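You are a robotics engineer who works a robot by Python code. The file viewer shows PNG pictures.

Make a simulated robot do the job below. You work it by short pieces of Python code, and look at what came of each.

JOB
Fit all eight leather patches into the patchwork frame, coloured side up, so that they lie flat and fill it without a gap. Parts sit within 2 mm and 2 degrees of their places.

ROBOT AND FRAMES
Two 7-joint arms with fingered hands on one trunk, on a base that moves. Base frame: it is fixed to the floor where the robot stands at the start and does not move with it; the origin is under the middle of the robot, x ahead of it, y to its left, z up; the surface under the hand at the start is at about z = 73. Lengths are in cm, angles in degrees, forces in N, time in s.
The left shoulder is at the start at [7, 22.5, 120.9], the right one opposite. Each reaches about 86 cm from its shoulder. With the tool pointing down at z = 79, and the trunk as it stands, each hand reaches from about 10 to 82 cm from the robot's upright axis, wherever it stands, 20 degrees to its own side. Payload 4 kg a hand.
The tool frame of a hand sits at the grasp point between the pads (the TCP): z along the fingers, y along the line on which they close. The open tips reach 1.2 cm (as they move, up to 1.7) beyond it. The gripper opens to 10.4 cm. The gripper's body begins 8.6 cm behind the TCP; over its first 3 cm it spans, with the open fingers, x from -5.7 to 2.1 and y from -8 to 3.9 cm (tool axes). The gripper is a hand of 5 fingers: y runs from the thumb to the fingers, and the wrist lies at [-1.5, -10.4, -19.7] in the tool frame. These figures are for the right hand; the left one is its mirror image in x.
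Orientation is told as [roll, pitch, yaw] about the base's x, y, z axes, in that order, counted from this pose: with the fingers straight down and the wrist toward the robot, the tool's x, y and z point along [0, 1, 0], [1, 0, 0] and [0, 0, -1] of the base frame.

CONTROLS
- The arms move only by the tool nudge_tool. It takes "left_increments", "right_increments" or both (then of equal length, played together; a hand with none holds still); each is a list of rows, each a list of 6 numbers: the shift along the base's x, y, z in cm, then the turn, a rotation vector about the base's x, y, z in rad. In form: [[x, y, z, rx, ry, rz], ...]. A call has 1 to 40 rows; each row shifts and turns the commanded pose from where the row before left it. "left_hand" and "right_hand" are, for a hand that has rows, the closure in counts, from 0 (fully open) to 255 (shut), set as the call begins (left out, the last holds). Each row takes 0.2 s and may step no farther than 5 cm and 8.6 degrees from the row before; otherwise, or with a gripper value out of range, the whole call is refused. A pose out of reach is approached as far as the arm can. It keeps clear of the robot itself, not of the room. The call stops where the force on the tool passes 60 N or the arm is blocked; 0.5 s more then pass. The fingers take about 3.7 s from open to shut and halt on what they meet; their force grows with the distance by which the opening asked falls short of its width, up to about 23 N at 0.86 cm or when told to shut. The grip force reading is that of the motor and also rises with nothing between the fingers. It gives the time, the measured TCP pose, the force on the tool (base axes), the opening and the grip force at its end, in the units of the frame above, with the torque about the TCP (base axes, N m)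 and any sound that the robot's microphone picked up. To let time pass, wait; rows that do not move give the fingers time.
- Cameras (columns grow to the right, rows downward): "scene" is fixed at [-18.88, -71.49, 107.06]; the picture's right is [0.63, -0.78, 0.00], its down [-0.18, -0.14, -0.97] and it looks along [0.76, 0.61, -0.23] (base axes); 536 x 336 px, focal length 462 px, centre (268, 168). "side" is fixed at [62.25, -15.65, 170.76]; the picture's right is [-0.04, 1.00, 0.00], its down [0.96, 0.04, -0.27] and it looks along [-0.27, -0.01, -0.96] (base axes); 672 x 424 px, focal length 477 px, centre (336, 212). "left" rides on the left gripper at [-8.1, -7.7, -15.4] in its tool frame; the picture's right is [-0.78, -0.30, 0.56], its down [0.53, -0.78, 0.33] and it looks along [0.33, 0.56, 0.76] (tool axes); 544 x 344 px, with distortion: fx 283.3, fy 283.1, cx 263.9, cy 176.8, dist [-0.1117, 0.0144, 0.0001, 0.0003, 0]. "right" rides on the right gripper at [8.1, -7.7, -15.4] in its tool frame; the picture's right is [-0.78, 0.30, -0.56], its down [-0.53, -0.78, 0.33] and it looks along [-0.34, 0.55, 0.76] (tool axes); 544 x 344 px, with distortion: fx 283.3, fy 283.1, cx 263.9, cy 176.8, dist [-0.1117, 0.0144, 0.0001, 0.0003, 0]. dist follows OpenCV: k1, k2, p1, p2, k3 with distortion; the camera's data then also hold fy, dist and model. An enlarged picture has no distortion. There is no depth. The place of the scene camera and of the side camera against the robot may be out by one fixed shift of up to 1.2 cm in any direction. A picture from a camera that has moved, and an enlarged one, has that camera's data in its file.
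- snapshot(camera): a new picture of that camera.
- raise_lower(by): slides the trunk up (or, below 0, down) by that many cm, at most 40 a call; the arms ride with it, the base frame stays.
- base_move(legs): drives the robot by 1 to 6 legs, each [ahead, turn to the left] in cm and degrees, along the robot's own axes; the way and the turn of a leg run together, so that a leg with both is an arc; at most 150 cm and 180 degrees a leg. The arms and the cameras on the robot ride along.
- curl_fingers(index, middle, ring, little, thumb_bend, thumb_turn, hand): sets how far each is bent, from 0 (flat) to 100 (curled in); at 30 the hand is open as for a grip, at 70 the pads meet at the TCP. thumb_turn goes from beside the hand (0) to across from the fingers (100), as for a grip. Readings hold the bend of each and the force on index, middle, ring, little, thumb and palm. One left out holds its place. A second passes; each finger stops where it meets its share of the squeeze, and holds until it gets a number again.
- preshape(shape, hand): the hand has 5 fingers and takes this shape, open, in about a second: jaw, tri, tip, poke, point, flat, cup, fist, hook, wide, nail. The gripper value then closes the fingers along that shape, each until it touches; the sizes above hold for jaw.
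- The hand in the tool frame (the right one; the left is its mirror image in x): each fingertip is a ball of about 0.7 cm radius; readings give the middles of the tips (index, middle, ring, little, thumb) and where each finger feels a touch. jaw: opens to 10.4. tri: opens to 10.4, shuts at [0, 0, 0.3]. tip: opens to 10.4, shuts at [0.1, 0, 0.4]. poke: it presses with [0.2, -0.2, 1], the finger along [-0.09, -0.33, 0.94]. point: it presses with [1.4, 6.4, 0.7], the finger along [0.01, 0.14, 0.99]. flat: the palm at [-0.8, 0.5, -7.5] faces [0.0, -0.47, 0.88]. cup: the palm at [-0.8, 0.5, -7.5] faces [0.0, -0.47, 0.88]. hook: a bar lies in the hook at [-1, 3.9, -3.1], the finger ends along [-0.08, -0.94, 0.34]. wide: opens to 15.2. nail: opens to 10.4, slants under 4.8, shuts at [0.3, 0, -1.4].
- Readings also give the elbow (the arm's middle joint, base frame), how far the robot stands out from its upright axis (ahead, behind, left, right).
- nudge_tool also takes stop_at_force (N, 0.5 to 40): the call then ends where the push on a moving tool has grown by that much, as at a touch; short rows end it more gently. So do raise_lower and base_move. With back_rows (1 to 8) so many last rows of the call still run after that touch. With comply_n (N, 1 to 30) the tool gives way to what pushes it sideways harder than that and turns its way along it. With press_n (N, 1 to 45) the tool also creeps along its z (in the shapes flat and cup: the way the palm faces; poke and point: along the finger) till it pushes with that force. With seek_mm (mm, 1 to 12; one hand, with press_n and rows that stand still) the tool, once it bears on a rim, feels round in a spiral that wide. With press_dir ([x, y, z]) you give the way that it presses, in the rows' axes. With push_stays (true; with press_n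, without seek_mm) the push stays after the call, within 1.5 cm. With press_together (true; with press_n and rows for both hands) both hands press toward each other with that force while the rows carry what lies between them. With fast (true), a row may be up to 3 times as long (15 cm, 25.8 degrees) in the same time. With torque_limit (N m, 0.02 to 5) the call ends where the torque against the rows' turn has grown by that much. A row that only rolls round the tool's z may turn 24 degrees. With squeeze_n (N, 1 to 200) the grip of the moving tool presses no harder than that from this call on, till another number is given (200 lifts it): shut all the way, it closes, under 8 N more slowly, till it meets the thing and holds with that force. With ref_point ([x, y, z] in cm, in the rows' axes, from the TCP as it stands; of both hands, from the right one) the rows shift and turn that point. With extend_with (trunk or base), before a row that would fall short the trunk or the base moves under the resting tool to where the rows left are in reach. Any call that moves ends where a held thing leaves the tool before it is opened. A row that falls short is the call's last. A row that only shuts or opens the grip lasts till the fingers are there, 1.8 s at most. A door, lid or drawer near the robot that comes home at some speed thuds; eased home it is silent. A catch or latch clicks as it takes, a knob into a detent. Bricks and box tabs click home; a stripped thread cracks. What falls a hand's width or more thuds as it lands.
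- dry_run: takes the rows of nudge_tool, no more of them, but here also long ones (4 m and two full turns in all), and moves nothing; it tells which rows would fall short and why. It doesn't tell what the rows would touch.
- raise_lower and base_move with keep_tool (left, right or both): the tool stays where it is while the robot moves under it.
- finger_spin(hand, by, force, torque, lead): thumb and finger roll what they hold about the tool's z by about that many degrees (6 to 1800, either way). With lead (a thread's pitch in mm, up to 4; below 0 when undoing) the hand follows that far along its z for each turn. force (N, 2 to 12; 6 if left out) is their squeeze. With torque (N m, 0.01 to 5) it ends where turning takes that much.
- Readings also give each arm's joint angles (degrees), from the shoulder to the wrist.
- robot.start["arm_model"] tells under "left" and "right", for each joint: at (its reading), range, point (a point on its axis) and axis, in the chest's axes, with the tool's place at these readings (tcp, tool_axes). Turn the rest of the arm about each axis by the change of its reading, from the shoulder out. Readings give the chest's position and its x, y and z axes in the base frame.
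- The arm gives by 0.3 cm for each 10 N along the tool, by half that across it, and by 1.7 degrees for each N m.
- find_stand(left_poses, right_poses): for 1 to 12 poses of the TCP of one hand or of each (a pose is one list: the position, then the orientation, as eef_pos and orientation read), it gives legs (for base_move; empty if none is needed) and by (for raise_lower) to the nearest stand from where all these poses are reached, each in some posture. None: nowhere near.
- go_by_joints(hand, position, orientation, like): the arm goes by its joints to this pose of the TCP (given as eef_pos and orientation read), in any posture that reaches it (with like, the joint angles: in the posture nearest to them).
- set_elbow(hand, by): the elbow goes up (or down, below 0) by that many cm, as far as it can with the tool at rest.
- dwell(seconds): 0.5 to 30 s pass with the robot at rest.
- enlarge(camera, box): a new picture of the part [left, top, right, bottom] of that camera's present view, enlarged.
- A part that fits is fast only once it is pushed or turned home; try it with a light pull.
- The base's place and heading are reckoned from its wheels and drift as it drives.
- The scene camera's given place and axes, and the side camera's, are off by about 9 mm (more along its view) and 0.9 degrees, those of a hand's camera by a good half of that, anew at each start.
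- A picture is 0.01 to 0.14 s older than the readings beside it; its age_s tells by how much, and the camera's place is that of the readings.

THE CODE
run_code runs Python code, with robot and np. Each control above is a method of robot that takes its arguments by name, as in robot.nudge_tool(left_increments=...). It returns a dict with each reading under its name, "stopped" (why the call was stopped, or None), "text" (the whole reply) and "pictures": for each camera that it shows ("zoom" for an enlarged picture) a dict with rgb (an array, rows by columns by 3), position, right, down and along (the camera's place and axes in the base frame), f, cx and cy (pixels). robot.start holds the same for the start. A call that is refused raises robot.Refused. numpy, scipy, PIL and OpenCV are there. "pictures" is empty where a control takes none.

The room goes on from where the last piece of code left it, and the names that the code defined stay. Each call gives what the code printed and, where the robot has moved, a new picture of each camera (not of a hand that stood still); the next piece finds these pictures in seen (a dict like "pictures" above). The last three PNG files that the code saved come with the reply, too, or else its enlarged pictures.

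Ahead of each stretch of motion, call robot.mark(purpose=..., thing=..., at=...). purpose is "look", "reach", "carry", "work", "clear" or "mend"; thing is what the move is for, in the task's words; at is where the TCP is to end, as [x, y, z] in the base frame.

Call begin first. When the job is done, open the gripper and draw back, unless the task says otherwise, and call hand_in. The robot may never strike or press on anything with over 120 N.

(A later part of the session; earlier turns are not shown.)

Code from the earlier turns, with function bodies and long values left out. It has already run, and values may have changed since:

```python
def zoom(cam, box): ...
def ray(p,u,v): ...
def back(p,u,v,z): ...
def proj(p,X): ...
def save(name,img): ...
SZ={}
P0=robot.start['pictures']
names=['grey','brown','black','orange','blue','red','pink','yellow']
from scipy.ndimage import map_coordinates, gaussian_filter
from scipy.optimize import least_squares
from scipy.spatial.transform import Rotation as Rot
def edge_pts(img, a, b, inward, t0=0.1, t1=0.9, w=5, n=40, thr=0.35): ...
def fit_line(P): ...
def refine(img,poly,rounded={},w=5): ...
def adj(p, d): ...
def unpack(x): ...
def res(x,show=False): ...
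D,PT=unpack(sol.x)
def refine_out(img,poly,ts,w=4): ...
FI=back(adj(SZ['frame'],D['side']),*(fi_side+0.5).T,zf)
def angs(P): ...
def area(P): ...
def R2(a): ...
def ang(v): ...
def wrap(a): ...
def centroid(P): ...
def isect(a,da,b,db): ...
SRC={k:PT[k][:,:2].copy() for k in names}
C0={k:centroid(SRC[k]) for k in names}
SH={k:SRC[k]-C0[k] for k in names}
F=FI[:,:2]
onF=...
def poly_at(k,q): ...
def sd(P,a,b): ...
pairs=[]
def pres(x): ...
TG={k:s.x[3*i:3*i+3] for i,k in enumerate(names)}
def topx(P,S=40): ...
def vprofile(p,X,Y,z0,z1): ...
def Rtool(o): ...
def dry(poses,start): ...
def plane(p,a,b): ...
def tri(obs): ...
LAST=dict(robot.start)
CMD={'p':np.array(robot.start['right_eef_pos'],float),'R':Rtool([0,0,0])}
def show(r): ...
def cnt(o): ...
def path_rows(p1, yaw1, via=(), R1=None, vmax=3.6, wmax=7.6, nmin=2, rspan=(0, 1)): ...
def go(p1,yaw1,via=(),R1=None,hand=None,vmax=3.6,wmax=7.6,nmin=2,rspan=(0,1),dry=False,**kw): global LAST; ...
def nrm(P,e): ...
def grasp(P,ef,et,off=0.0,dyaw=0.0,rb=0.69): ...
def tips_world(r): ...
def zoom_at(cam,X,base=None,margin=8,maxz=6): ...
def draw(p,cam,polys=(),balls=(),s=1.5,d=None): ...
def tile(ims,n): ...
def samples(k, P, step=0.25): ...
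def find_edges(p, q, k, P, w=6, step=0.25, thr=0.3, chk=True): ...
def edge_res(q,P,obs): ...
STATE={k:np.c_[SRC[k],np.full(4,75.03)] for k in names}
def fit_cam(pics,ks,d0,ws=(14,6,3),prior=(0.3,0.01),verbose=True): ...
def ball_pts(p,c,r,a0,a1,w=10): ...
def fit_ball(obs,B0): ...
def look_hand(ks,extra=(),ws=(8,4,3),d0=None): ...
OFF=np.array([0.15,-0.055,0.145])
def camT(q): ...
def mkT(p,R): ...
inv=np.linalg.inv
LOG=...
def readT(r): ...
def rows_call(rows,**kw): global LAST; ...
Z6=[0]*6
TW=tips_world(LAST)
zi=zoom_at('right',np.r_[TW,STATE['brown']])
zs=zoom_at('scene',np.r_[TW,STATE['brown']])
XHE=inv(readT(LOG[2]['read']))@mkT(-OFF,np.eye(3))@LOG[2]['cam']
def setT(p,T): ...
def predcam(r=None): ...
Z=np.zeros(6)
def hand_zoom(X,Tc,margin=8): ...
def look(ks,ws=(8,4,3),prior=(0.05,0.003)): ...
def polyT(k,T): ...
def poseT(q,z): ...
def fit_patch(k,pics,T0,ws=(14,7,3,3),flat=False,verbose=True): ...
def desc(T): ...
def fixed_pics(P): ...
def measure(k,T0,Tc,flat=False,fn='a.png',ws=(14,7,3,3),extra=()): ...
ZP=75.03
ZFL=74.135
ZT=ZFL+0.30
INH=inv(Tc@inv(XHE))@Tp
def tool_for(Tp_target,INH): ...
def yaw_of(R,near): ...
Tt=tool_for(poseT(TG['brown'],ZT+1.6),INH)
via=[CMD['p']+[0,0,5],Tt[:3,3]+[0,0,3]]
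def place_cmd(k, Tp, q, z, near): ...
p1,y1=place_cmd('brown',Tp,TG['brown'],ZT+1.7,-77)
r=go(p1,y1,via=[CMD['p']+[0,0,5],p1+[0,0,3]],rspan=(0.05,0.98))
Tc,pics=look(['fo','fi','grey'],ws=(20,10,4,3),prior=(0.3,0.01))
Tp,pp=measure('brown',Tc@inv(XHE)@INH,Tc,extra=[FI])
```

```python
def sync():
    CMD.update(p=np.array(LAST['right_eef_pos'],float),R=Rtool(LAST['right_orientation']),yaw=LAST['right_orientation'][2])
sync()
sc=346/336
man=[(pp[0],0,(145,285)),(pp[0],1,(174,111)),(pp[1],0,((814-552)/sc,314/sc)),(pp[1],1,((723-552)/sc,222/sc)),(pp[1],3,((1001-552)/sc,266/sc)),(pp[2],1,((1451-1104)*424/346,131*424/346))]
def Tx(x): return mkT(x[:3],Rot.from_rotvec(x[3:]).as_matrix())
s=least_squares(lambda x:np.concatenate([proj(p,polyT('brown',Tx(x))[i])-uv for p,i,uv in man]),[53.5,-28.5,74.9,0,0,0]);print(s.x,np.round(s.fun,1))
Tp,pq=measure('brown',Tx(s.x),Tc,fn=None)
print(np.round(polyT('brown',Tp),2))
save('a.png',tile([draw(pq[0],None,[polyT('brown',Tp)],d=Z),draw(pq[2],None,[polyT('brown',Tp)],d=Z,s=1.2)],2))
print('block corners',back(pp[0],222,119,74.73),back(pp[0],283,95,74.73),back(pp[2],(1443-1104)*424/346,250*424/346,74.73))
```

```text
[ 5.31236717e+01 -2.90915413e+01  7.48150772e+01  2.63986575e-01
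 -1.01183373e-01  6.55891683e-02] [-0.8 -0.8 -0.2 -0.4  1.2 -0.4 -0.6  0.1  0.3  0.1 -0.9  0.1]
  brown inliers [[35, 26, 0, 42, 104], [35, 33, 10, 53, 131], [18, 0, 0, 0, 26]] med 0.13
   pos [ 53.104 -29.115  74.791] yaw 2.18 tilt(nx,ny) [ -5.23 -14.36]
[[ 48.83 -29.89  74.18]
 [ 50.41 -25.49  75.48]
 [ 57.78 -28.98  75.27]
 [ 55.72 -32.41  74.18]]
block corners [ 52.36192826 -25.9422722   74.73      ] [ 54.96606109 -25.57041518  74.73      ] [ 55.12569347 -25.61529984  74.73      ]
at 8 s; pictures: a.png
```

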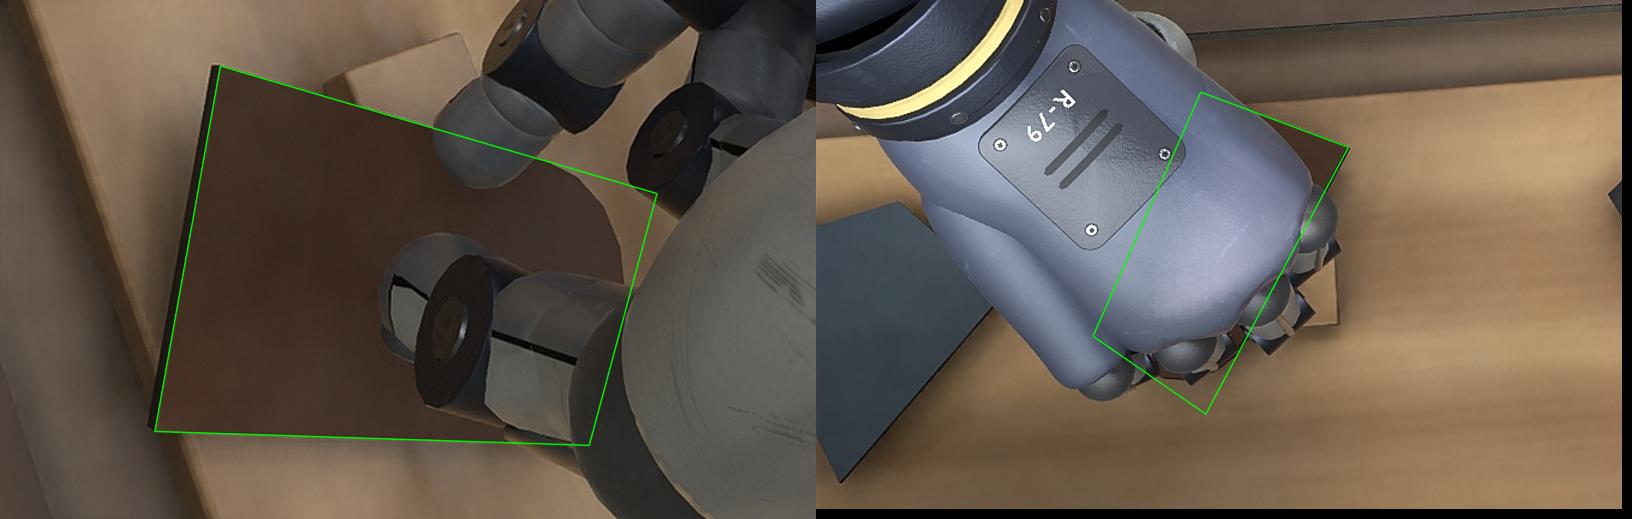

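```python
def corner_r(k,i):
    P=SRC[k];a=P[i-1]-P[i];b=P[(i+1)%4]-P[i];a/=np.linalg.norm(a);b/=np.linalg.norm(b);m=(a+b)/np.linalg.norm(a+b);h=np.arccos(a@b)/2
    s=np.arange(0,1.6,0.01);q=adj(SZ[k],D['side']);uv=proj(q,np.c_[P[i]+s[:,None]*m,np.full(len(s),ZP)])-0.5
    pr=np.stack([map_coordinates(q['rgb'][...,c].astype(float),[uv[:,1],uv[:,0]],order=1) for c in range(3)],1)
    g=np.linalg.norm(pr[4:]-pr[:-4],axis=1);return s[2+np.argmax(g)]/(1/np.sin(h)-1)
RC={k:(i,corner_r(k,i)) for k,i in [('brown',2),('yellow',3),('blue',2),('red',1)]};print(RC)
def outline(k):
    P=SH[k];out=[]
    for i in range(4):
        if k in RC and RC[k][0]==i:
            r=RC[k][1];a=P[i-1]-P[i];b=P[(i+1)%4]-P[i];a=a/np.linalg.norm(a);b=b/np.linalg.norm(b);m=(a+b)/np.linalg.norm(a+b);h=np.arccos(a@b)/2
            c=P[i]+m*r/np.sin(h);s=P[i]+a*r/np.tan(h)-c
            out+=[c+R2(-t)@s for t in np.linspace(0,180-2*np.degrees(h),25)]
        else: out.append(P[i])
    return np.array(out)
OUT={k:outline(k) for k in names};COM={k:centroid(OUT[k]) for k in names};print(COM)
def hit(O,c,u):
    best=None
    for i in range(len(O)):
        a,b=O[i],O[(i+1)%len(O)]
        try: t=np.linalg.solve(np.array([u,a-b]).T,a-c)
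        except: continue
        if t[0]>0 and -1e-9<=t[1]<=1+1e-9:
            d=(b-a)/np.linalg.norm(b-a);return c+t[0]*u,np.array([-d[1],d[0]]),min(t[1],1-t[1])*np.linalg.norm(b-a)
def pinch(k,a,off=0.0):
    u=R2(a)@np.array([1.,0]);c=COM[k]+off*np.array([-u[1],u[0]])
    cf,nf,mf=hit(OUT[k],c,u);ct,nt,mt=hit(OUT[k],c,-u)
    bf,bt=cf+0.66*nf,ct+0.76*nt;L=np.linalg.norm(bf-bt);v=(bf-bt)/L
    return dict(bf=bf,bt=bt,v=v,mid=(bf+bt)/2+0.05*v,w=L-1.42,yaw=ang(v),af=wrap(ang(nf)-a),at=wrap(ang(-nt)-a),mf=mf,mt=mt)
def tipz(w): return float(np.interp(w,[2.8,4.3,6.1,8,10.3],[0.42,0.44,0.44,0.39,0.27])),float(np.interp(w,[2.8,4.3,6.1,8,10.3],[0.31,0.28,0.29,0.27,0.21]))
def grasp_T(k,g,Tp,depth=0.16):
    # tool pose (vision frame) that puts both ball middles 'depth' under the top face
    zi,zt=tipz(g['w']);v=np.r_[g['v'],0];z=np.array([0,0,-1.]);R=np.array([np.cross(v,z),v,z]).T
    R=R@Rot.from_euler('x',-np.arctan2(zi-zt,g['w']+1.3)).as_matrix()
    p=np.r_[g['mid'],-depth]-R@np.array([0.03,-0.08,(zi+zt)/2])
    return Tp@mkT(p,R)
a0=ang(SH['brown'][0]-SH['brown'][3])
for da,off in[(0,0),(0,-0.15),(0,-0.25),(2,-0.15),(-2,-0.15)]:
    g=pinch('brown',a0+da,off);print(da,off,{a:np.round(b,2) for a,b in g.items()},np.round(Tp@np.r_[g['bf'],-0.16,1],2),np.round(Tp@np.r_[g['bt'],-0.16,1],2))
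def dry_seq(seq):
    sv=dict(CMD);rows=[]
    for p,y,R in seq:
        rr,pp_,RR=path_rows(p,y,R1=R,vmax=20,wmax=25,nmin=1);rows+=rr;CMD.update(p=pp_,R=RR,yaw=y)
    CMD.update(sv);return len(rows),robot.dry_run(right_increments=rows)['text'].split('\n')[0]
for aa,ya,yb in[(a0,160,17),(a0-180,-20,-163)]:
    g=pinch('brown',aa,0);Tg=grasp_T('brown',g,Tp)
    print(ya,dry_seq([(Tg[:3,3]+[0,0,2],ya,Tg[:3,:3]),(Tg[:3,3],ya,Tg[:3,:3]),(Tg[:3,3]+[0,0,2],ya,Tg[:3,:3]),([36,-37,75.5],yb,None)]))
```

```text
{'brown': (2, np.float64(2.197789338854262)), 'yellow': (3, np.float64(2.2699478979618357)), 'blue': (2, np.float64(0.19539398212173734)), 'red': (1, np.float64(0.2812136783177386))}
{'grey': array([-1.28709446e-14, -7.45573012e-15]), 'brown': array([-0.15031964,  0.00906629]), 'black': array([ 1.28399770e-14, -2.90588953e-15]), 'orange': array([3.42292844e-14, 8.61606700e-16]), 'blue': array([-0.00067362, -0.00083122]), 'red': array([ 0.00122628, -0.00154548]), 'pink': array([1.99585748e-14, 1.53950439e-15]), 'yellow': array([-0.17001221,  0.1200238 ])}
0 0 {'bf': array([-4.09,  1.68]), 'bt': array([ 4.32, -1.84]), 'v': array([-0.92,  0.39]), 'mid': array([ 0.07, -0.06]), 'w': np.float64(7.7), 'yaw': np.float64(157.3), 'af': np.float64(0.25), 'at': np.float64(3.29), 'mf': np.float64(2.23), 'mt': np.float64(0.06)} [ 48.95 -27.61  74.62   1.  ] [ 57.53 -30.69  74.63   1.  ]
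0 -0.15 {'bf': array([-4.03,  1.82]), 'bt': array([ 4.38, -1.65]), 'v': array([-0.92,  0.38]), 'mid': array([0.13, 0.1 ]), 'w': np.float64(7.68), 'yaw': np.float64(157.63), 'af': np.float64(0.25), 'at': np.float64(7.26), 'mf': np.float64(2.38), 'mt': np.float64(0.06)} [ 49.   -27.47  74.66   1.  ] [ 57.58 -30.5   74.69   1.  ]
0 -0.25 {'bf': array([-3.99,  1.91]), 'bt': array([ 4.42, -1.5 ]), 'v': array([-0.93,  0.38]), 'mid': array([0.17, 0.22]), 'w': np.float64(7.66), 'yaw': np.float64(157.95), 'af': np.float64(0.25), 'at': np.float64(11.22), 'mf': np.float64(2.37), 'mt': np.float64(0.01)} [ 49.03 -27.38  74.69   1.  ] [ 57.61 -30.36  74.73   1.  ]
2 -0.15 {'bf': array([-4.08,  1.7 ]), 'bt': array([ 4.43, -1.46]), 'v': array([-0.94,  0.35]), 'mid': array([0.13, 0.14]), 'w': np.float64(7.66), 'yaw': np.float64(159.64), 'af': np.float64(-1.75), 'at': np.float64(9.22), 'mf': np.float64(2.25), 'mt': np.float64(0.05)} [ 48.96 -27.58  74.63   1.  ] [ 57.61 -30.32  74.74   1.  ]
-2 -0.15 {'bf': array([-3.98,  1.93]), 'bt': array([ 4.32, -1.83]), 'v': array([-0.91,  0.41]), 'mid': array([0.12, 0.07]), 'w': np.float64(7.7), 'yaw': np.float64(155.61), 'af': np.float64(2.25), 'at': np.float64(5.29), 'mf': np.float64(2.34), 'mt': np.float64(0.07)} [ 49.04 -27.36  74.7    1.  ] [ 57.53 -30.68  74.64   1.  ]
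160 (23, 'every row is in reach')
-20 (21, "right hand would fall short: row 19, 20, 21 (row 19: the arm would meet the robot's body; short by 0.9 cm and 7.0 degrees; another posture of the arm reaches the last pose; with extend_with the robot looks for a place from which the rows are in reach)")
at 8 s; pictures: scene, right, side
```

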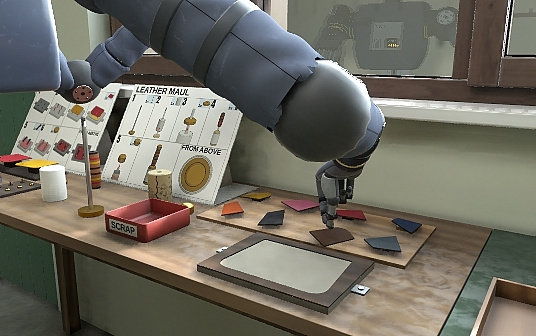

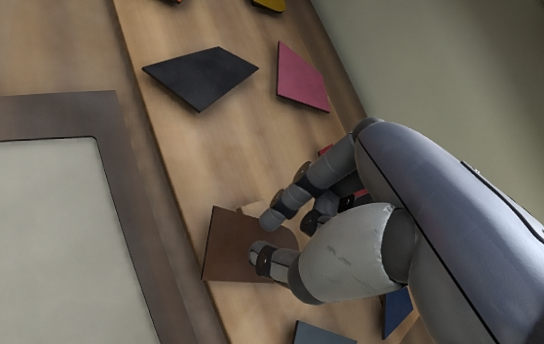

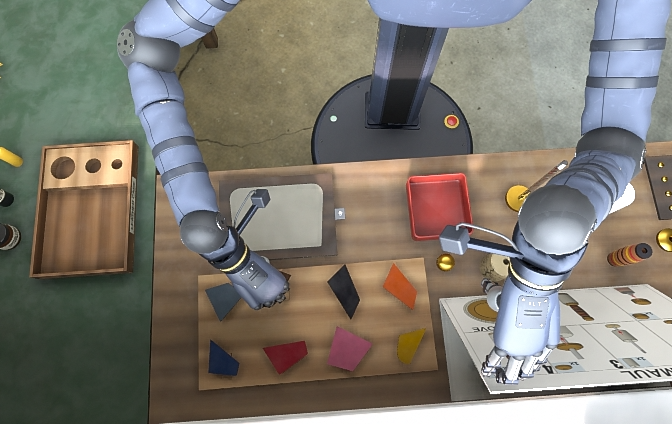

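```python
def go(p1,yaw1,via=(),R1=None,hand=None,vmax=3.6,wmax=7.6,nmin=2,rspan=(0,1),dry=False,**kw):
    global LAST
    rows,p,R=path_rows(p1,yaw1,via,R1,vmax,wmax,nmin,rspan)
    if dry: return len(rows),robot.dry_run(right_increments=rows)['text'].split('\n')[0]
    if hand is not None: kw['right_hand']=hand
    r=robot.nudge_tool(right_increments=rows,**kw)
    CMD.update(p=p,R=R,yaw=yaw1);LAST=r;show(r)
    print(' rows',len(rows),'meas-cmd',np.round(np.array(r['right_eef_pos'])-p,2),np.round(Rot.from_matrix(Rtool(r['right_orientation'])@R.T).as_rotvec(degrees=True),2))
    if r['stopped']:
        sync();raise RuntimeError(r['stopped'])
    return r
Tb=Tp.copy()
g=pinch('brown',a0+3,-0.08);Tg=grasp_T('brown',g,Tb,0.16);print(g,Tg)
up=-Tg[:3,2];p1=Tg[:3,3]-OFF+0.9*up
robot.mark(purpose='mend',thing='brown leather patch',at=(Tg[:3,3]-OFF).tolist())
r=go(p1,yaw_of(Tg[:3,:3],160),via=[CMD['p']+[0,-0.3,0.6],p1+2.2*up],R1=Tg[:3,:3],hand=cnt(g['w']+1.6),rspan=(0,0.6))
Tc,pics=look(['fo','fi','black','grey','orange'],ws=(20,10,4,3),prior=(0.3,0.01))
Tp,pq=measure('brown',Tb,Tc,fn=None)
def tips_vis(Tc,r=None):
    Tt=Tc@inv(XHE);return np.array((r or LAST)['right_fingertips'])[[0,4]]@Tt[:3,:3].T+Tt[:3,3]
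TW=tips_vis(Tc);print('tips in patch',np.round((TW-Tp[:3,3])@Tp[:3,:3],3))
zi=hand_zoom(TW[0],Tc);zt=hand_zoom(TW[1],Tc);zs=adj(zoom_at('scene',TW),D['scene'])
save('a.png',tile([draw(p,None,[],TW,d=Z,s=1) for p in(zi,zt,zs)],3))
```

```text
{'bf': array([-4.1318363 ,  1.57686832]), 'bt': array([ 4.43094917, -1.457316  ]), 'v': array([-0.94257417,  0.3339969 ]), 'mid': array([0.10242773, 0.07647601]), 'w': np.float64(7.664468585578934), 'yaw': np.float64(160.48844868033822), 'af': np.float64(-2.753073998552793), 'at': np.float64(8.223314904609566), 'mf': np.float64(2.116568137488735), 'mt': np.float64(0.05114525751071385)} [[-2.73013861e-01 -9.58845305e-01  7.79686621e-02  5.31210652e+01]
 [-9.24427659e-01  2.83917417e-01  2.54606372e-01 -2.90319256e+01]
 [-2.66264785e-01 -2.56531924e-03 -9.63896511e-01  7.49982105e+01]
 [ 0.00000000e+00  0.00000000e+00  0.00000000e+00  1.00000000e+00]]
{'t': 12.5, 'stopped': None, 'eef_pos': [52.93, -29.0, 75.82], 'orientation': [-15.3, 0.2, 163.5], 'ft_force': [0.5, -0.8, 0.9], 'opening': 9.31, 'grasp_force': 0.1, 'finger forces': [0.0, 0.1, 0.0, 0.0, 0.0, 0.0], 'joint angles': [54.7, 27.6, -56.1, 37.3, 84.4, -105.0, -164.3]} tips [0.01, 5.3, 0.39] [0.08, -5.37, 0.33] chest [-0.07, -0.03, 121.0]
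 rows 20 meas-cmd [0.03 0.21 0.1 ] [-0.15 -0.01 -0.01]
 cam [-0.157 -0.165 -0.075] [ 0.    0.14 -0.01] n 943 inl 0.95 med 0.12
 tool(vision)-read [ 0.04  -0.241  0.138]
  brown inliers [[35, 42, 7, 52, 136], [21, 25, 10, 53, 110], [3, 14, 0, 0, 18]] med 0.04
   pos [ 53.062 -29.149  74.812] yaw 2.32 tilt(nx,ny) [ -5.19 -14.34]
tips in patch [[-4.975  1.973  0.818]
 [ 5.049 -1.684  0.732]]
at 12 s; pictures: scene, right, side, a.png
```

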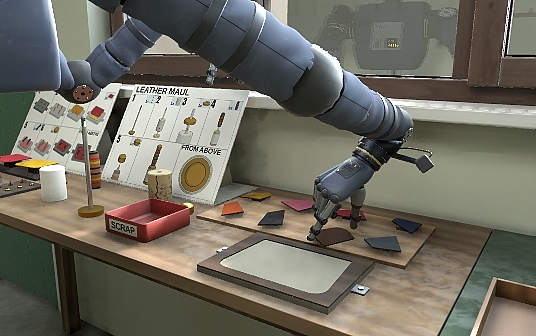

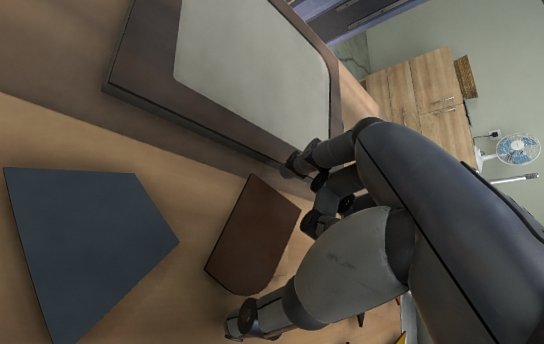

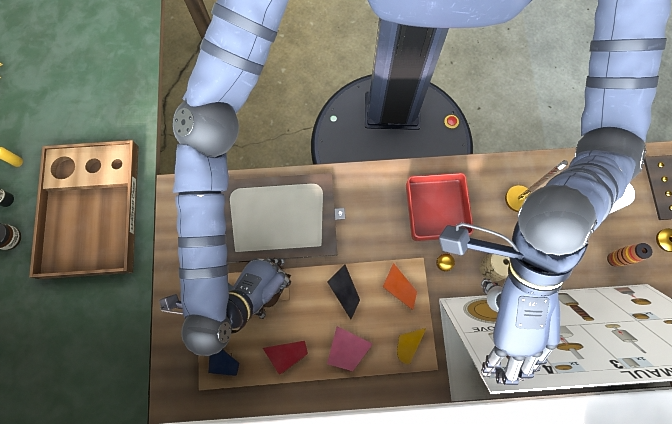

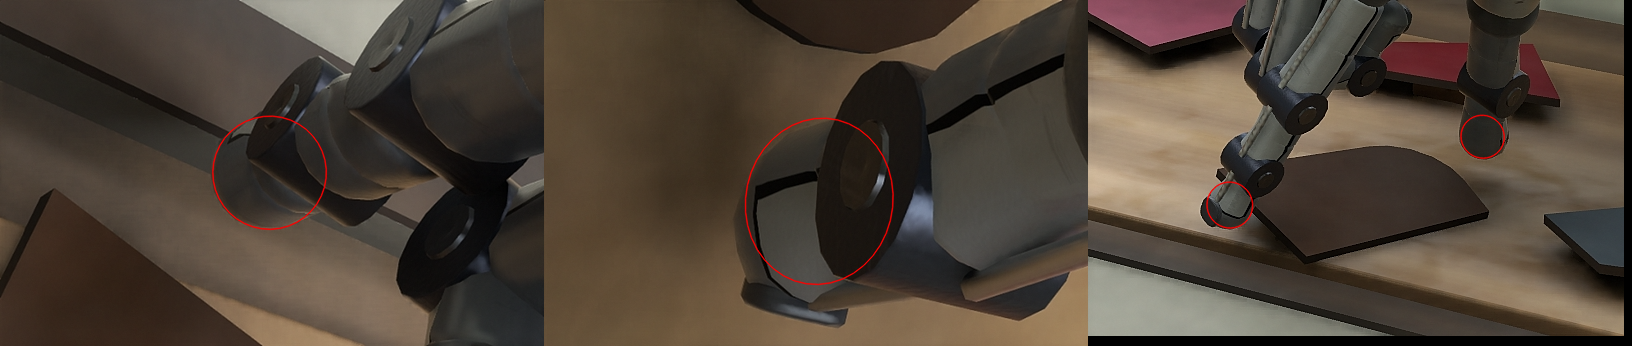

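```python
Tg=grasp_T('brown',g,Tp,0.17);Tt=Tc@inv(XHE);dp=Tg[:3,3]-Tt[:3,3];print(dp,Rot.from_matrix(Tg[:3,:3]@Tt[:3,:3].T).as_rotvec(degrees=True))
r=go(CMD['p']+dp+[0,0,0.04],CMD['yaw'],R1=CMD['R'],vmax=1.2)
Tc,pics=look(['fo','fi','black','grey','orange'],ws=(12,4,3),prior=(0.3,0.01))
TW=tips_vis(Tc);print('tips in patch',np.round((TW-Tp[:3,3])@Tp[:3,:3],3),TW)
Tt=Tc@inv(XHE);dp=Tg[:3,3]-Tt[:3,3];print('left',dp,Tt[:3,:3].T@dp)
```

```text
[ 0.10955807  0.17795862 -0.94790637] [-0.00646157 -0.02027211  0.15919779]
{'t': 13.4, 'stopped': None, 'eef_pos': [53.12, -29.05, 74.88], 'orientation': [-15.3, 0.2, 163.4], 'ft_force': [-0.1, -0.4, 0.0], 'opening': 9.31, 'grasp_force': 0.2, 'finger forces': [0.0, 0.0, 0.0, 0.0, 0.2, 0.0], 'joint angles': [55.0, 25.9, -56.5, 33.5, 83.7, -104.0, -166.4]} tips [0.01, 5.3, 0.39] [0.08, -5.37, 0.33] chest [-0.08, -0.02, 121.0]
 rows 3 meas-cmd [ 0.11 -0.02  0.07] [-0.15 -0.01 -0.11]
 cam [-0.057 -0.167  0.032] [-0.01  0.09 -0.  ] n 855 inl 0.94 med 0.09
 tool(vision)-read [-0.008 -0.113  0.131]
tips in patch [[-4.926  1.816 -0.133]
 [ 5.091 -1.858 -0.206]] [[ 48.06112157 -27.55710156  74.61814055]
 [ 58.26111215 -30.68966799  74.68610795]]
left [-0.03194309  0.0996771  -0.00136251] [-0.08296198  0.05912897  0.02405859]
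at 13 s; pictures: scene, right, side, 120_zoom.png, 121_zoom.png, 122_zoom.png
```

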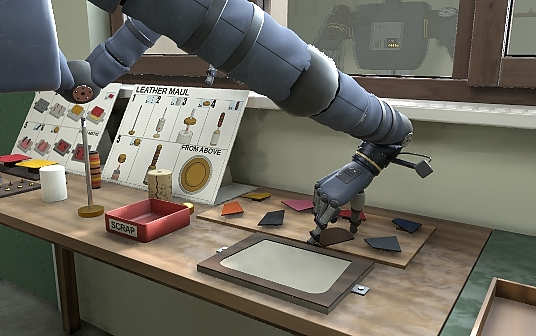

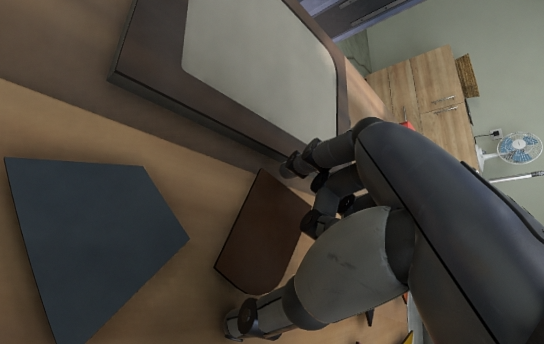

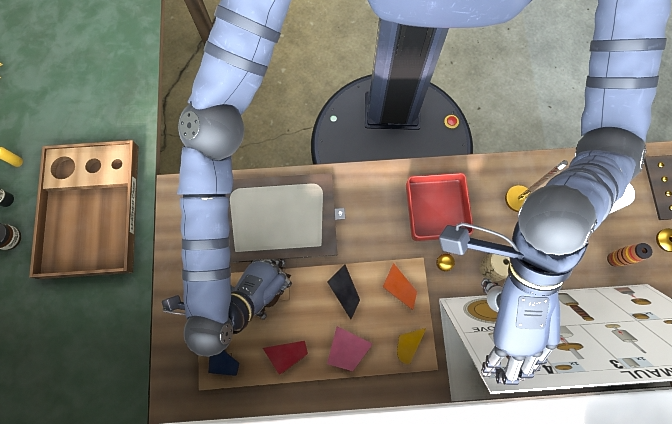

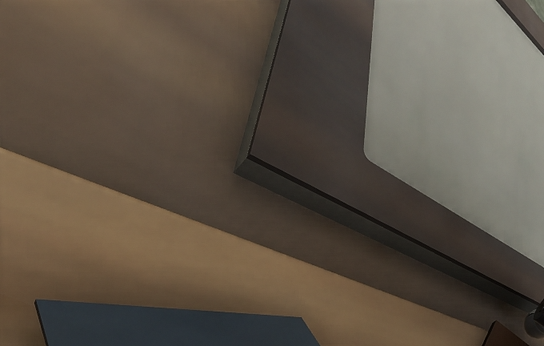

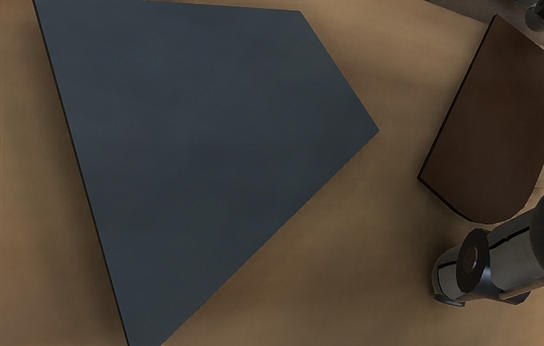

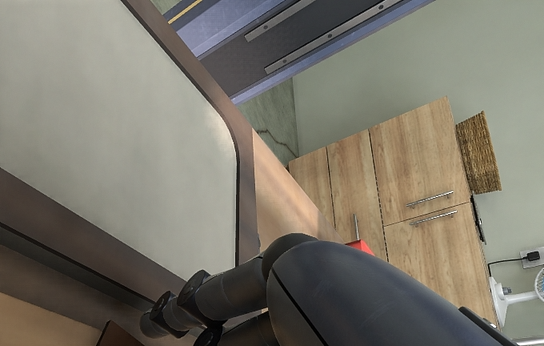

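```python
r=rows_call([[-0.03,0.09,0.02,0,0,0],Z6,Z6,Z6,Z6],right_hand=255,squeeze_n=4)
print(r.get('right_touch'),r.get('right_mean force'))
Tc,pics=look(['fo','fi','black','grey','orange'],ws=(12,4,3),prior=(0.3,0.01))
Tp,pq=measure('brown',Tp,Tc,fn='a.png');INH=inv(Tc@inv(XHE))@Tp;print('in hand',desc(INH))
TW=tips_vis(Tc);tp=(TW-Tp[:3,3])@Tp[:3,:3];print('tips in patch',np.round(tp,3))
if r['right_grasp_force']>2 and (tp[:,2]<-0.02).all() and (tp[:,2]>-0.3).all():
    robot.mark(purpose='carry',thing='brown leather patch',at=[36.1,-36.9,75.7])
    r=go(CMD['p']+[0,-0.2,1.8],CMD['yaw'],R1=CMD['R'],vmax=0.8)
    print(r.get('right_touch'))
    Tc,pics=look(['fo','fi','black','grey','orange'],ws=(12,4,3),prior=(0.3,0.01))
    Tp,pq=measure('brown',Tc@inv(XHE)@INH,Tc,fn='a.png');INH=inv(Tc@inv(XHE))@Tp;print('in hand',desc(INH))
    TW=tips_vis(Tc);tp=(TW-Tp[:3,3])@Tp[:3,:3];print('tips in patch',np.round(tp,3))
```

```text
{'t': 15.5, 'stopped': None, 'eef_pos': [52.93, -29.04, 74.86], 'orientation': [-15.3, 0.4, 163.4], 'ft_force': [0.6, -0.4, 2.0], 'opening': 7.05, 'grasp_force': 3.8, 'finger forces': [4.0, 0.1, 0.0, 0.0, 5.4, 0.0], 'joint angles': [54.8, 26.3, -56.4, 34.6, 83.7, -104.0, -165.6]} tips [0.01, 4.21, 0.39] [-0.11, -4.5, 0.25] chest [-0.1, -0.02, 121.0]
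 meas-cmd [-0.05 -0.1   0.03] [-0.21 -0.2  -0.11]
[[0.0, 3.7, 0.3], None, None, None, [0.12, -4.24, 0.48]] [0.41, -0.18, 1.51]
 cam [ 0.085 -0.001 -0.032] [0.01 0.07 0.04] n 858 inl 0.96 med 0.1
 tool(vision)-read [ 0.147 -0.01   0.242]
  brown inliers [[29, 42, 7, 52, 136], [13, 23, 10, 53, 99], [5, 7, 0, 0, 12]] med 0.06
   pos [ 53.126 -29.223  74.875] yaw 1.98 tilt(nx,ny) [ -4.36 -14.67]
in hand pos [ 0.206 -0.095  0.18 ] yaw -109.17 tilt(nx,ny) [ 0.16 -0.34]
tips in patch [[-4.001  1.598 -0.237]
 [ 4.265 -1.148 -0.045]]
{'t': 17.0, 'stopped': None, 'eef_pos': [53.06, -29.27, 76.66], 'orientation': [-15.3, 0.3, 163.4], 'ft_force': [1.0, -0.1, -0.4], 'opening': 7.06, 'grasp_force': 3.5, 'finger forces': [4.3, 0.0, 0.0, 0.1, 4.2, 0.1], 'joint angles': [54.9, 28.3, -55.5, 39.0, 84.4, -105.9, -163.0]} tips [0.01, 4.21, 0.39] [0.02, -4.41, 0.32] chest [-0.08, -0.02, 121.0]
 rows 5 meas-cmd [ 0.08 -0.13  0.03] [-0.18 -0.11 -0.11]
[[0.09, 3.67, 0.37], None, None, None, [0.13, -3.76, 0.32]]
 cam [ 0.059 -0.095  0.022] [0.03 0.08 0.08] n 1011 inl 0.95 med 0.1
 tool(vision)-read [ 0.035 -0.025  0.207]
  brown inliers [[29, 42, 8, 52, 137], [13, 17, 10, 53, 93], [6, 3, 0, 0, 9]] med 0.05
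   pos [ 53.089 -29.48   76.641] yaw 1.65 tilt(nx,ny) [ -3.99 -14.83]
in hand pos [ 0.233 -0.046  0.172] yaw -108.79 tilt(nx,ny) [ 0.23 -0.6 ]
tips in patch [[-3.955  1.58  -0.264]
 [ 4.201 -1.205 -0.103]]
at 17 s; pictures: scene, right, side, a.png
```

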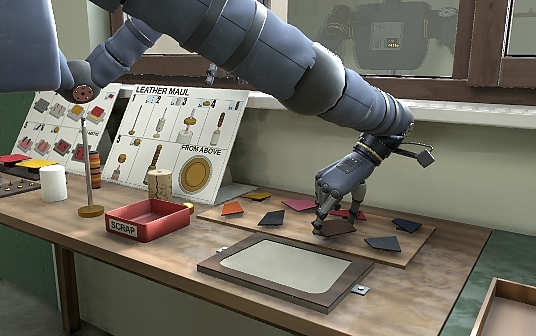

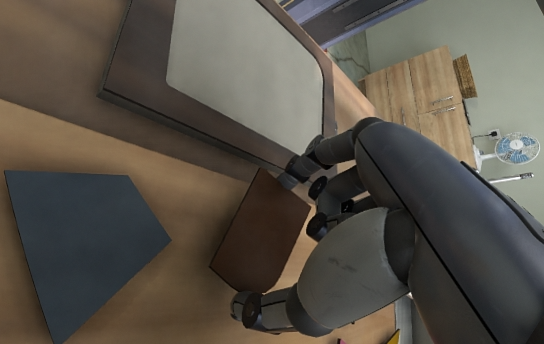

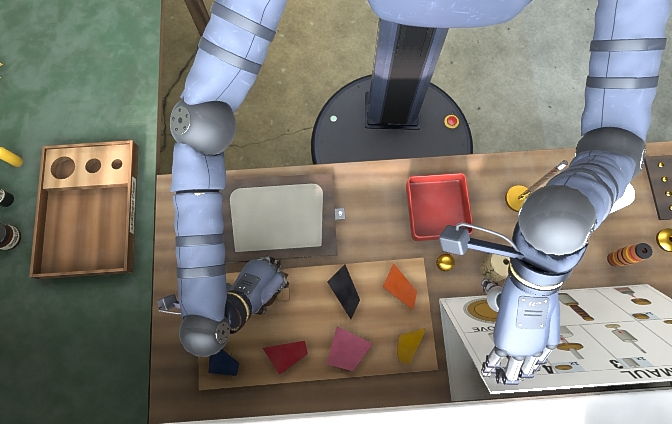

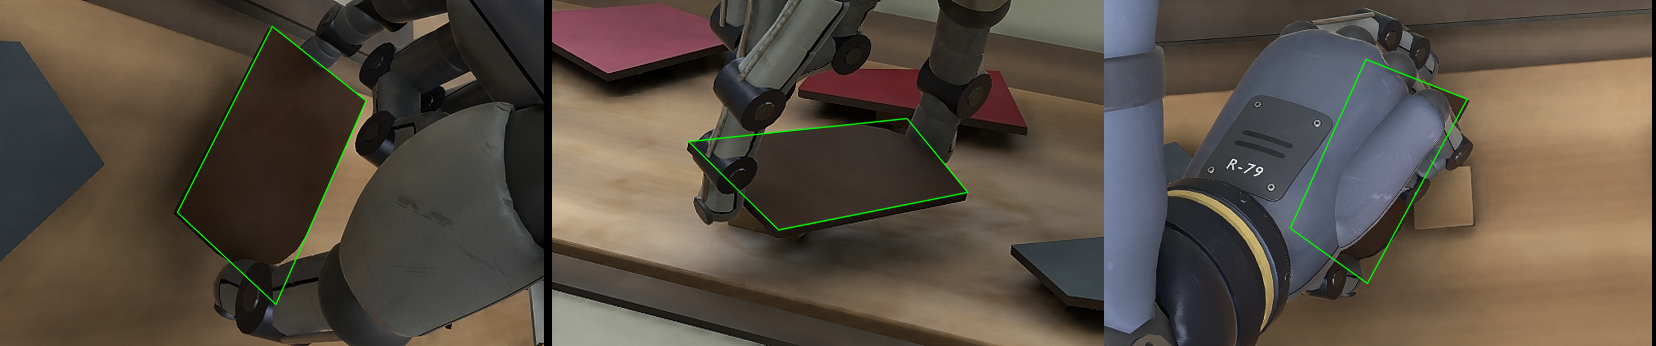

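```python
OFF=np.array([0.08,-0.06,0.19])
Tt=tool_for(poseT(TG['brown'],ZT+1.6),INH);p1=Tt[:3,3];y1=yaw_of(Tt[:3,:3],20);print(p1,y1)
robot.mark(purpose='carry',thing='brown leather patch',at=[float(p1[0]),float(p1[1]),float(p1[2]-0.6)])
r=go(p1,y1,via=[CMD['p']+[-1,-0.5,2],p1+[0,0,2.5]],R1=Tt[:3,:3],rspan=(0.0,0.97))
print(r.get('right_touch'))
def held(k,ks,ws=(20,10,4,3)):
    global Tc,Tp,INH,TW,pq
    Tc,pics=look(ks,ws=ws,prior=(0.3,0.01))
    Tp,pq=measure(k,Tc@inv(XHE)@INH,Tc,extra=[FI],ws=(24,12,6,3,3));INH=inv(Tc@inv(XHE))@Tp;print('in hand',desc(INH))
    TW=tips_vis(Tc);tp=(TW-Tp[:3,3])@Tp[:3,:3];print('tips in patch',np.round(tp,3).tolist(),'bottoms',np.round(TW[:,2]-[0.7,0.8],2))
    print('to target',np.round(TG[k][:2]-Tp[:2,3],3),round(wrap(TG[k][2]-ang(Tp[:2,0])),2))
held('brown',['fo','fi','grey'])
```

```text
[ 36.17131738 -37.06202032  76.01525891] 20.521442162843584
{'t': 22.3, 'stopped': None, 'eef_pos': [36.31, -36.99, 76.17], 'orientation': [0.2, 0.7, 20.8], 'ft_force': [0.5, -0.3, -0.7], 'opening': 7.08, 'grasp_force': 3.9, 'finger forces': [4.7, 0.0, 0.0, 0.1, 4.5, 0.2], 'joint angles': [-20.2, 82.9, -26.6, 115.4, 29.8, -19.7, 40.4]} tips [0.01, 4.21, 0.39] [0.02, -4.41, 0.32] chest [-0.09, -0.05, 120.99]
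 rows 24 meas-cmd [0.14 0.07 0.15] [-0.06  0.08  0.28]
[[0.01, 3.91, 0.23], None, None, None, [0.04, -3.83, 0.25]]
 cam [-0.012  0.048 -0.072] [-0.14  0.15  0.14] n 875 inl 0.96 med 0.1
 tool(vision)-read [-0.005 -0.138  0.239]
  brown inliers [[29, 39, 10, 53, 136], [19, 42, 7, 39, 112], [19, 6, 10, 51, 89]] med 0.16
   pos [ 36.194 -36.908  76.218] yaw -140.52 tilt(nx,ny) [0.43 0.17]
in hand pos [ 0.244 -0.024  0.191] yaw -108.91 tilt(nx,ny) [ 0.12 -0.22]
tips in patch [[-3.929, 1.593, -0.215], [4.222, -1.21, -0.113]] bottoms [75.27 75.34]
to target [-0.069 -0.012] -0.18
at 22 s; pictures: scene, right, side, a.png
```

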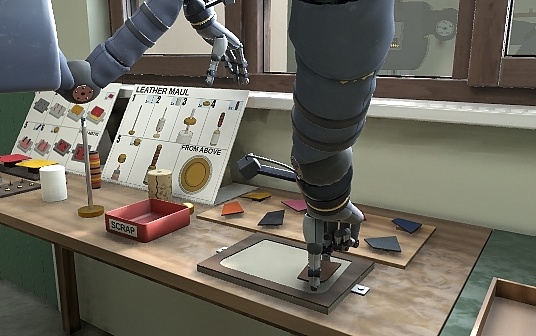

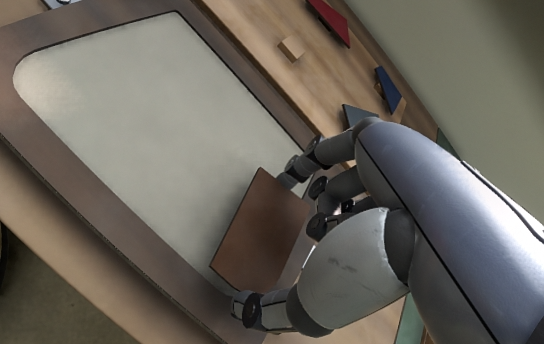

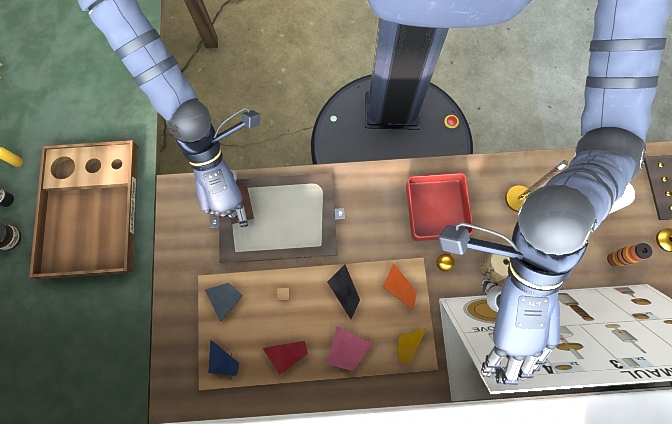

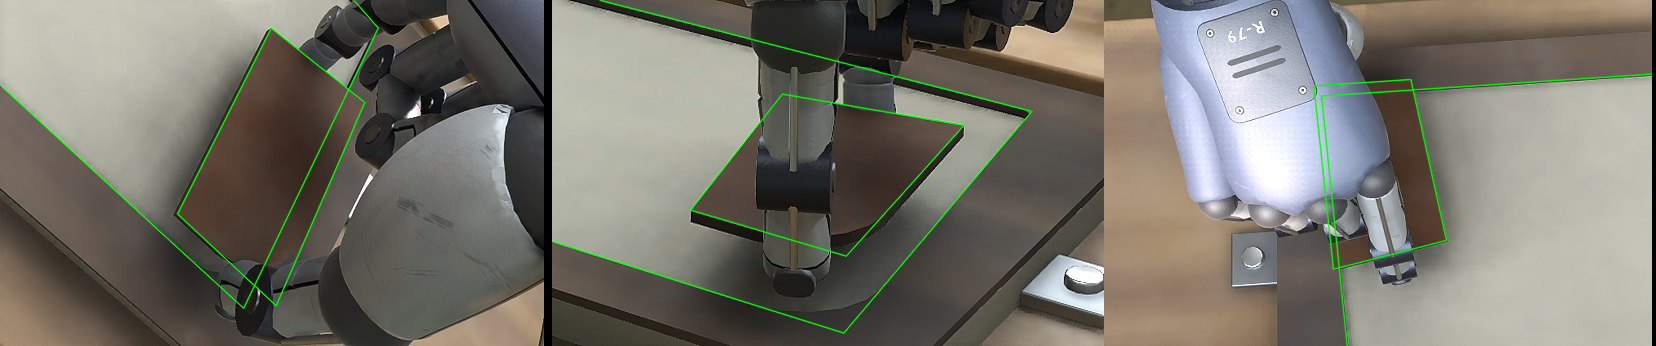

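```python
def lower(k,dz,bias=(0,0),gain=1.0,**kw):
    d=(TG[k][:2]+np.array(bias)-Tp[:2,3])*gain;dy=wrap(TG[k][2]-ang(Tp[:2,0]))*gain
    return go(CMD['p']+[d[0],d[1],dz],CMD['yaw']+dy,R1=Rot.from_euler('z',dy,degrees=True).as_matrix()@CMD['R'],vmax=0.8,**kw)
r=lower('brown',-0.85)
print(r.get('right_touch'))
held('brown',['fo','fi','grey'])
```

```text
{'t': 23.3, 'stopped': None, 'eef_pos': [36.22, -37.01, 75.29], 'orientation': [0.2, 0.7, 20.8], 'ft_force': [-0.4, 0.8, 1.0], 'opening': 7.07, 'grasp_force': 3.9, 'finger forces': [4.7, 0.1, 0.1, 0.0, 5.1, 0.0], 'joint angles': [-19.2, 81.1, -27.7, 114.1, 30.2, -19.7, 38.4]} tips [0.01, 4.21, 0.39] [0.02, -4.41, 0.32] chest [-0.1, -0.03, 120.99]
 rows 4 meas-cmd [0.12 0.06 0.12] [-0.06  0.08  0.45]
[[0.02, 3.71, 0.31], None, None, None, [0.06, -3.87, 0.38]]
 cam [ 0.005  0.054 -0.05 ] [-0.08  0.11  0.13] n 836 inl 0.96 med 0.1
 tool(vision)-read [ 0.018 -0.134  0.223]
  brown inliers [[28, 38, 10, 53, 131], [19, 42, 7, 38, 112], [20, 6, 10, 16, 89]] med 0.1
   pos [ 36.138 -36.913  75.326] yaw -140.49 tilt(nx,ny) [0.51 0.12]
in hand pos [ 0.251 -0.01   0.188] yaw -108.89 tilt(nx,ny) [ 0.09 -0.15]
tips in patch [[-3.914, 1.594, -0.214], [4.238, -1.206, -0.122]] bottoms [74.37 74.44]
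to target [-0.013 -0.007] -0.21
at 23 s; pictures: scene, right, side, a.png
```

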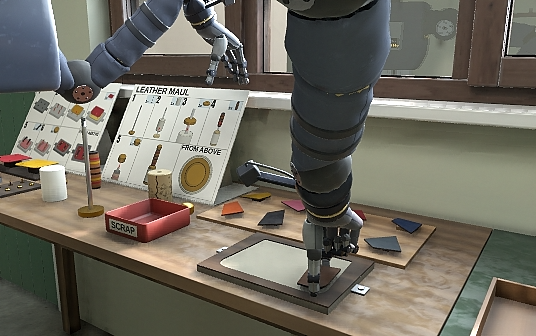

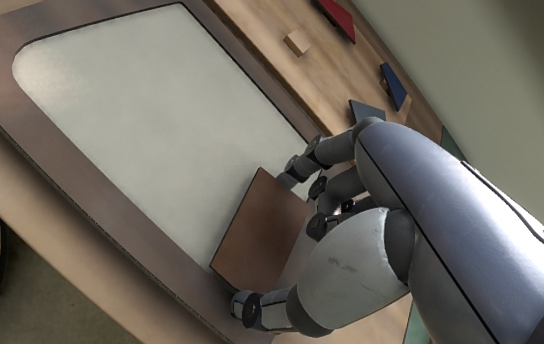

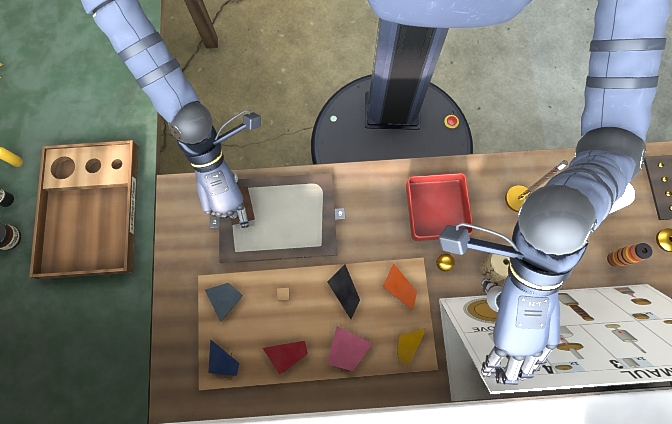

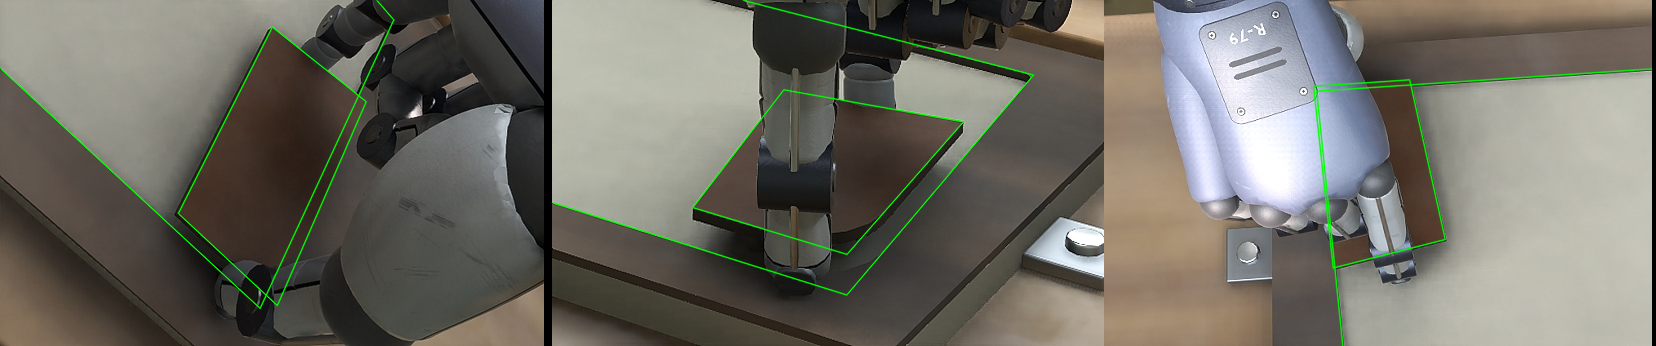

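```python
def gaps(k,T):
    P=polyT(k,T)[:,:2];out={}
    for kk,e,f in onF:
        if kk==k: out['F%d'%f]=np.round(-sd(P[[e,(e+1)%4]],F[f],F[(f+1)%4])*10,2).tolist()
    for a,e,b,f,t0,t1 in pairs:
        if k in(a,b):
            o=b if a==k else a
            Qo=STATE[o][:,:2] if o in PLACED else poly_at(o,TG[o])
            Q={k:P,o:Qo};c,d=Q[b][f],Q[b][(f+1)%4]
            out[o+('' if o in PLACED else '?')]=np.round(10*sd(np.array([c+t0*(d-c),c+t1*(d-c)]),Q[a][e],Q[a][(e+1)%4]),2).tolist()
    return out
PLACED={}
def release(k,w,ks):
    global Tc,Tp,pq,Trel
    Trel=Tp.copy()
    robot.mark(purpose='clear',thing=k+' leather patch',at=CMD['p'].tolist())
    r=rows_call([Z6,Z6],right_hand=cnt(w+0.9))
    landed(k,ks,poseT([*Trel[:2,3],ang(Trel[:2,0])],ZT+0.03))
    print('shift in tool axes',np.round(CMD['R'].T@(Tp[:3,3]-Trel[:3,3]),3),'turn',round(wrap(ang(Tp[:2,0])-ang(Trel[:2,0])),2))
def landed(k,ks,T0):
    global Tc,Tp,pq,TW
    Tc,pics=look(ks,ws=(12,4,3),prior=(0.3,0.01))
    Tp,pq=measure(k,T0,Tc,ws=(24,12,6,3,3),fn=None);TW=tips_vis(Tc)
    save('a.png',tile([draw(p,None,[polyT(k,Tp)],d=Z,s=346/p['rgb'].shape[0]) for p in pq]+[draw(p,None,[],d=Z,s=346/p['rgb'].shape[0]) for p in pq],3))
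    print('to target',np.round(TG[k][:2]-Tp[:2,3],3),round(wrap(TG[k][2]-ang(Tp[:2,0])),2),'corner z',np.round(polyT(k,Tp)[:,2],2));print('gaps mm',gaps(k,Tp))
release('brown',g['w'],['fo','fi','grey'])
```

```text
{'t': 25.0, 'stopped': None, 'eef_pos': [36.2, -37.02, 75.25], 'orientation': [0.2, 0.7, 20.8], 'ft_force': [0.1, -0.5, -0.7], 'opening': 8.47, 'grasp_force': 0.1, 'finger forces': [0.1, 0.0, 0.1, 0.0, 0.1, 0.1], 'joint angles': [-19.3, 81.0, -27.7, 114.1, 30.1, -19.6, 38.5]} tips [0.01, 4.97, 0.43] [-0.02, -5.06, 0.23] chest [-0.09, -0.04, 120.99]
 meas-cmd [0.1  0.05 0.08] [-0.06  0.08  0.45]
 cam [ 0.01   0.051 -0.05 ] [-0.11  0.1   0.11] n 846 inl 0.96 med 0.11
 tool(vision)-read [ 0.018 -0.14   0.226]
  brown inliers [[35, 42, 10, 53, 140], [21, 42, 9, 47, 119], [21, 4, 9, 53, 88]] med 0.11
   pos [ 36.044 -36.506  74.432] yaw -139.73 tilt(nx,ny) [-0.04 -0.01]
to target [ 0.081 -0.414] -0.96 corner z [74.44 74.44 74.43 74.43]
gaps mm {'F0': [0.81, 0.21], 'F3': [5.72, 4.35], 'blue?': [-0.34, 0.5], 'pink?': [-4.22, -2.96]}
shift in tool axes [0.41  0.063 0.895] turn 0.75
at 25 s; pictures: scene, right, side, a.png
```

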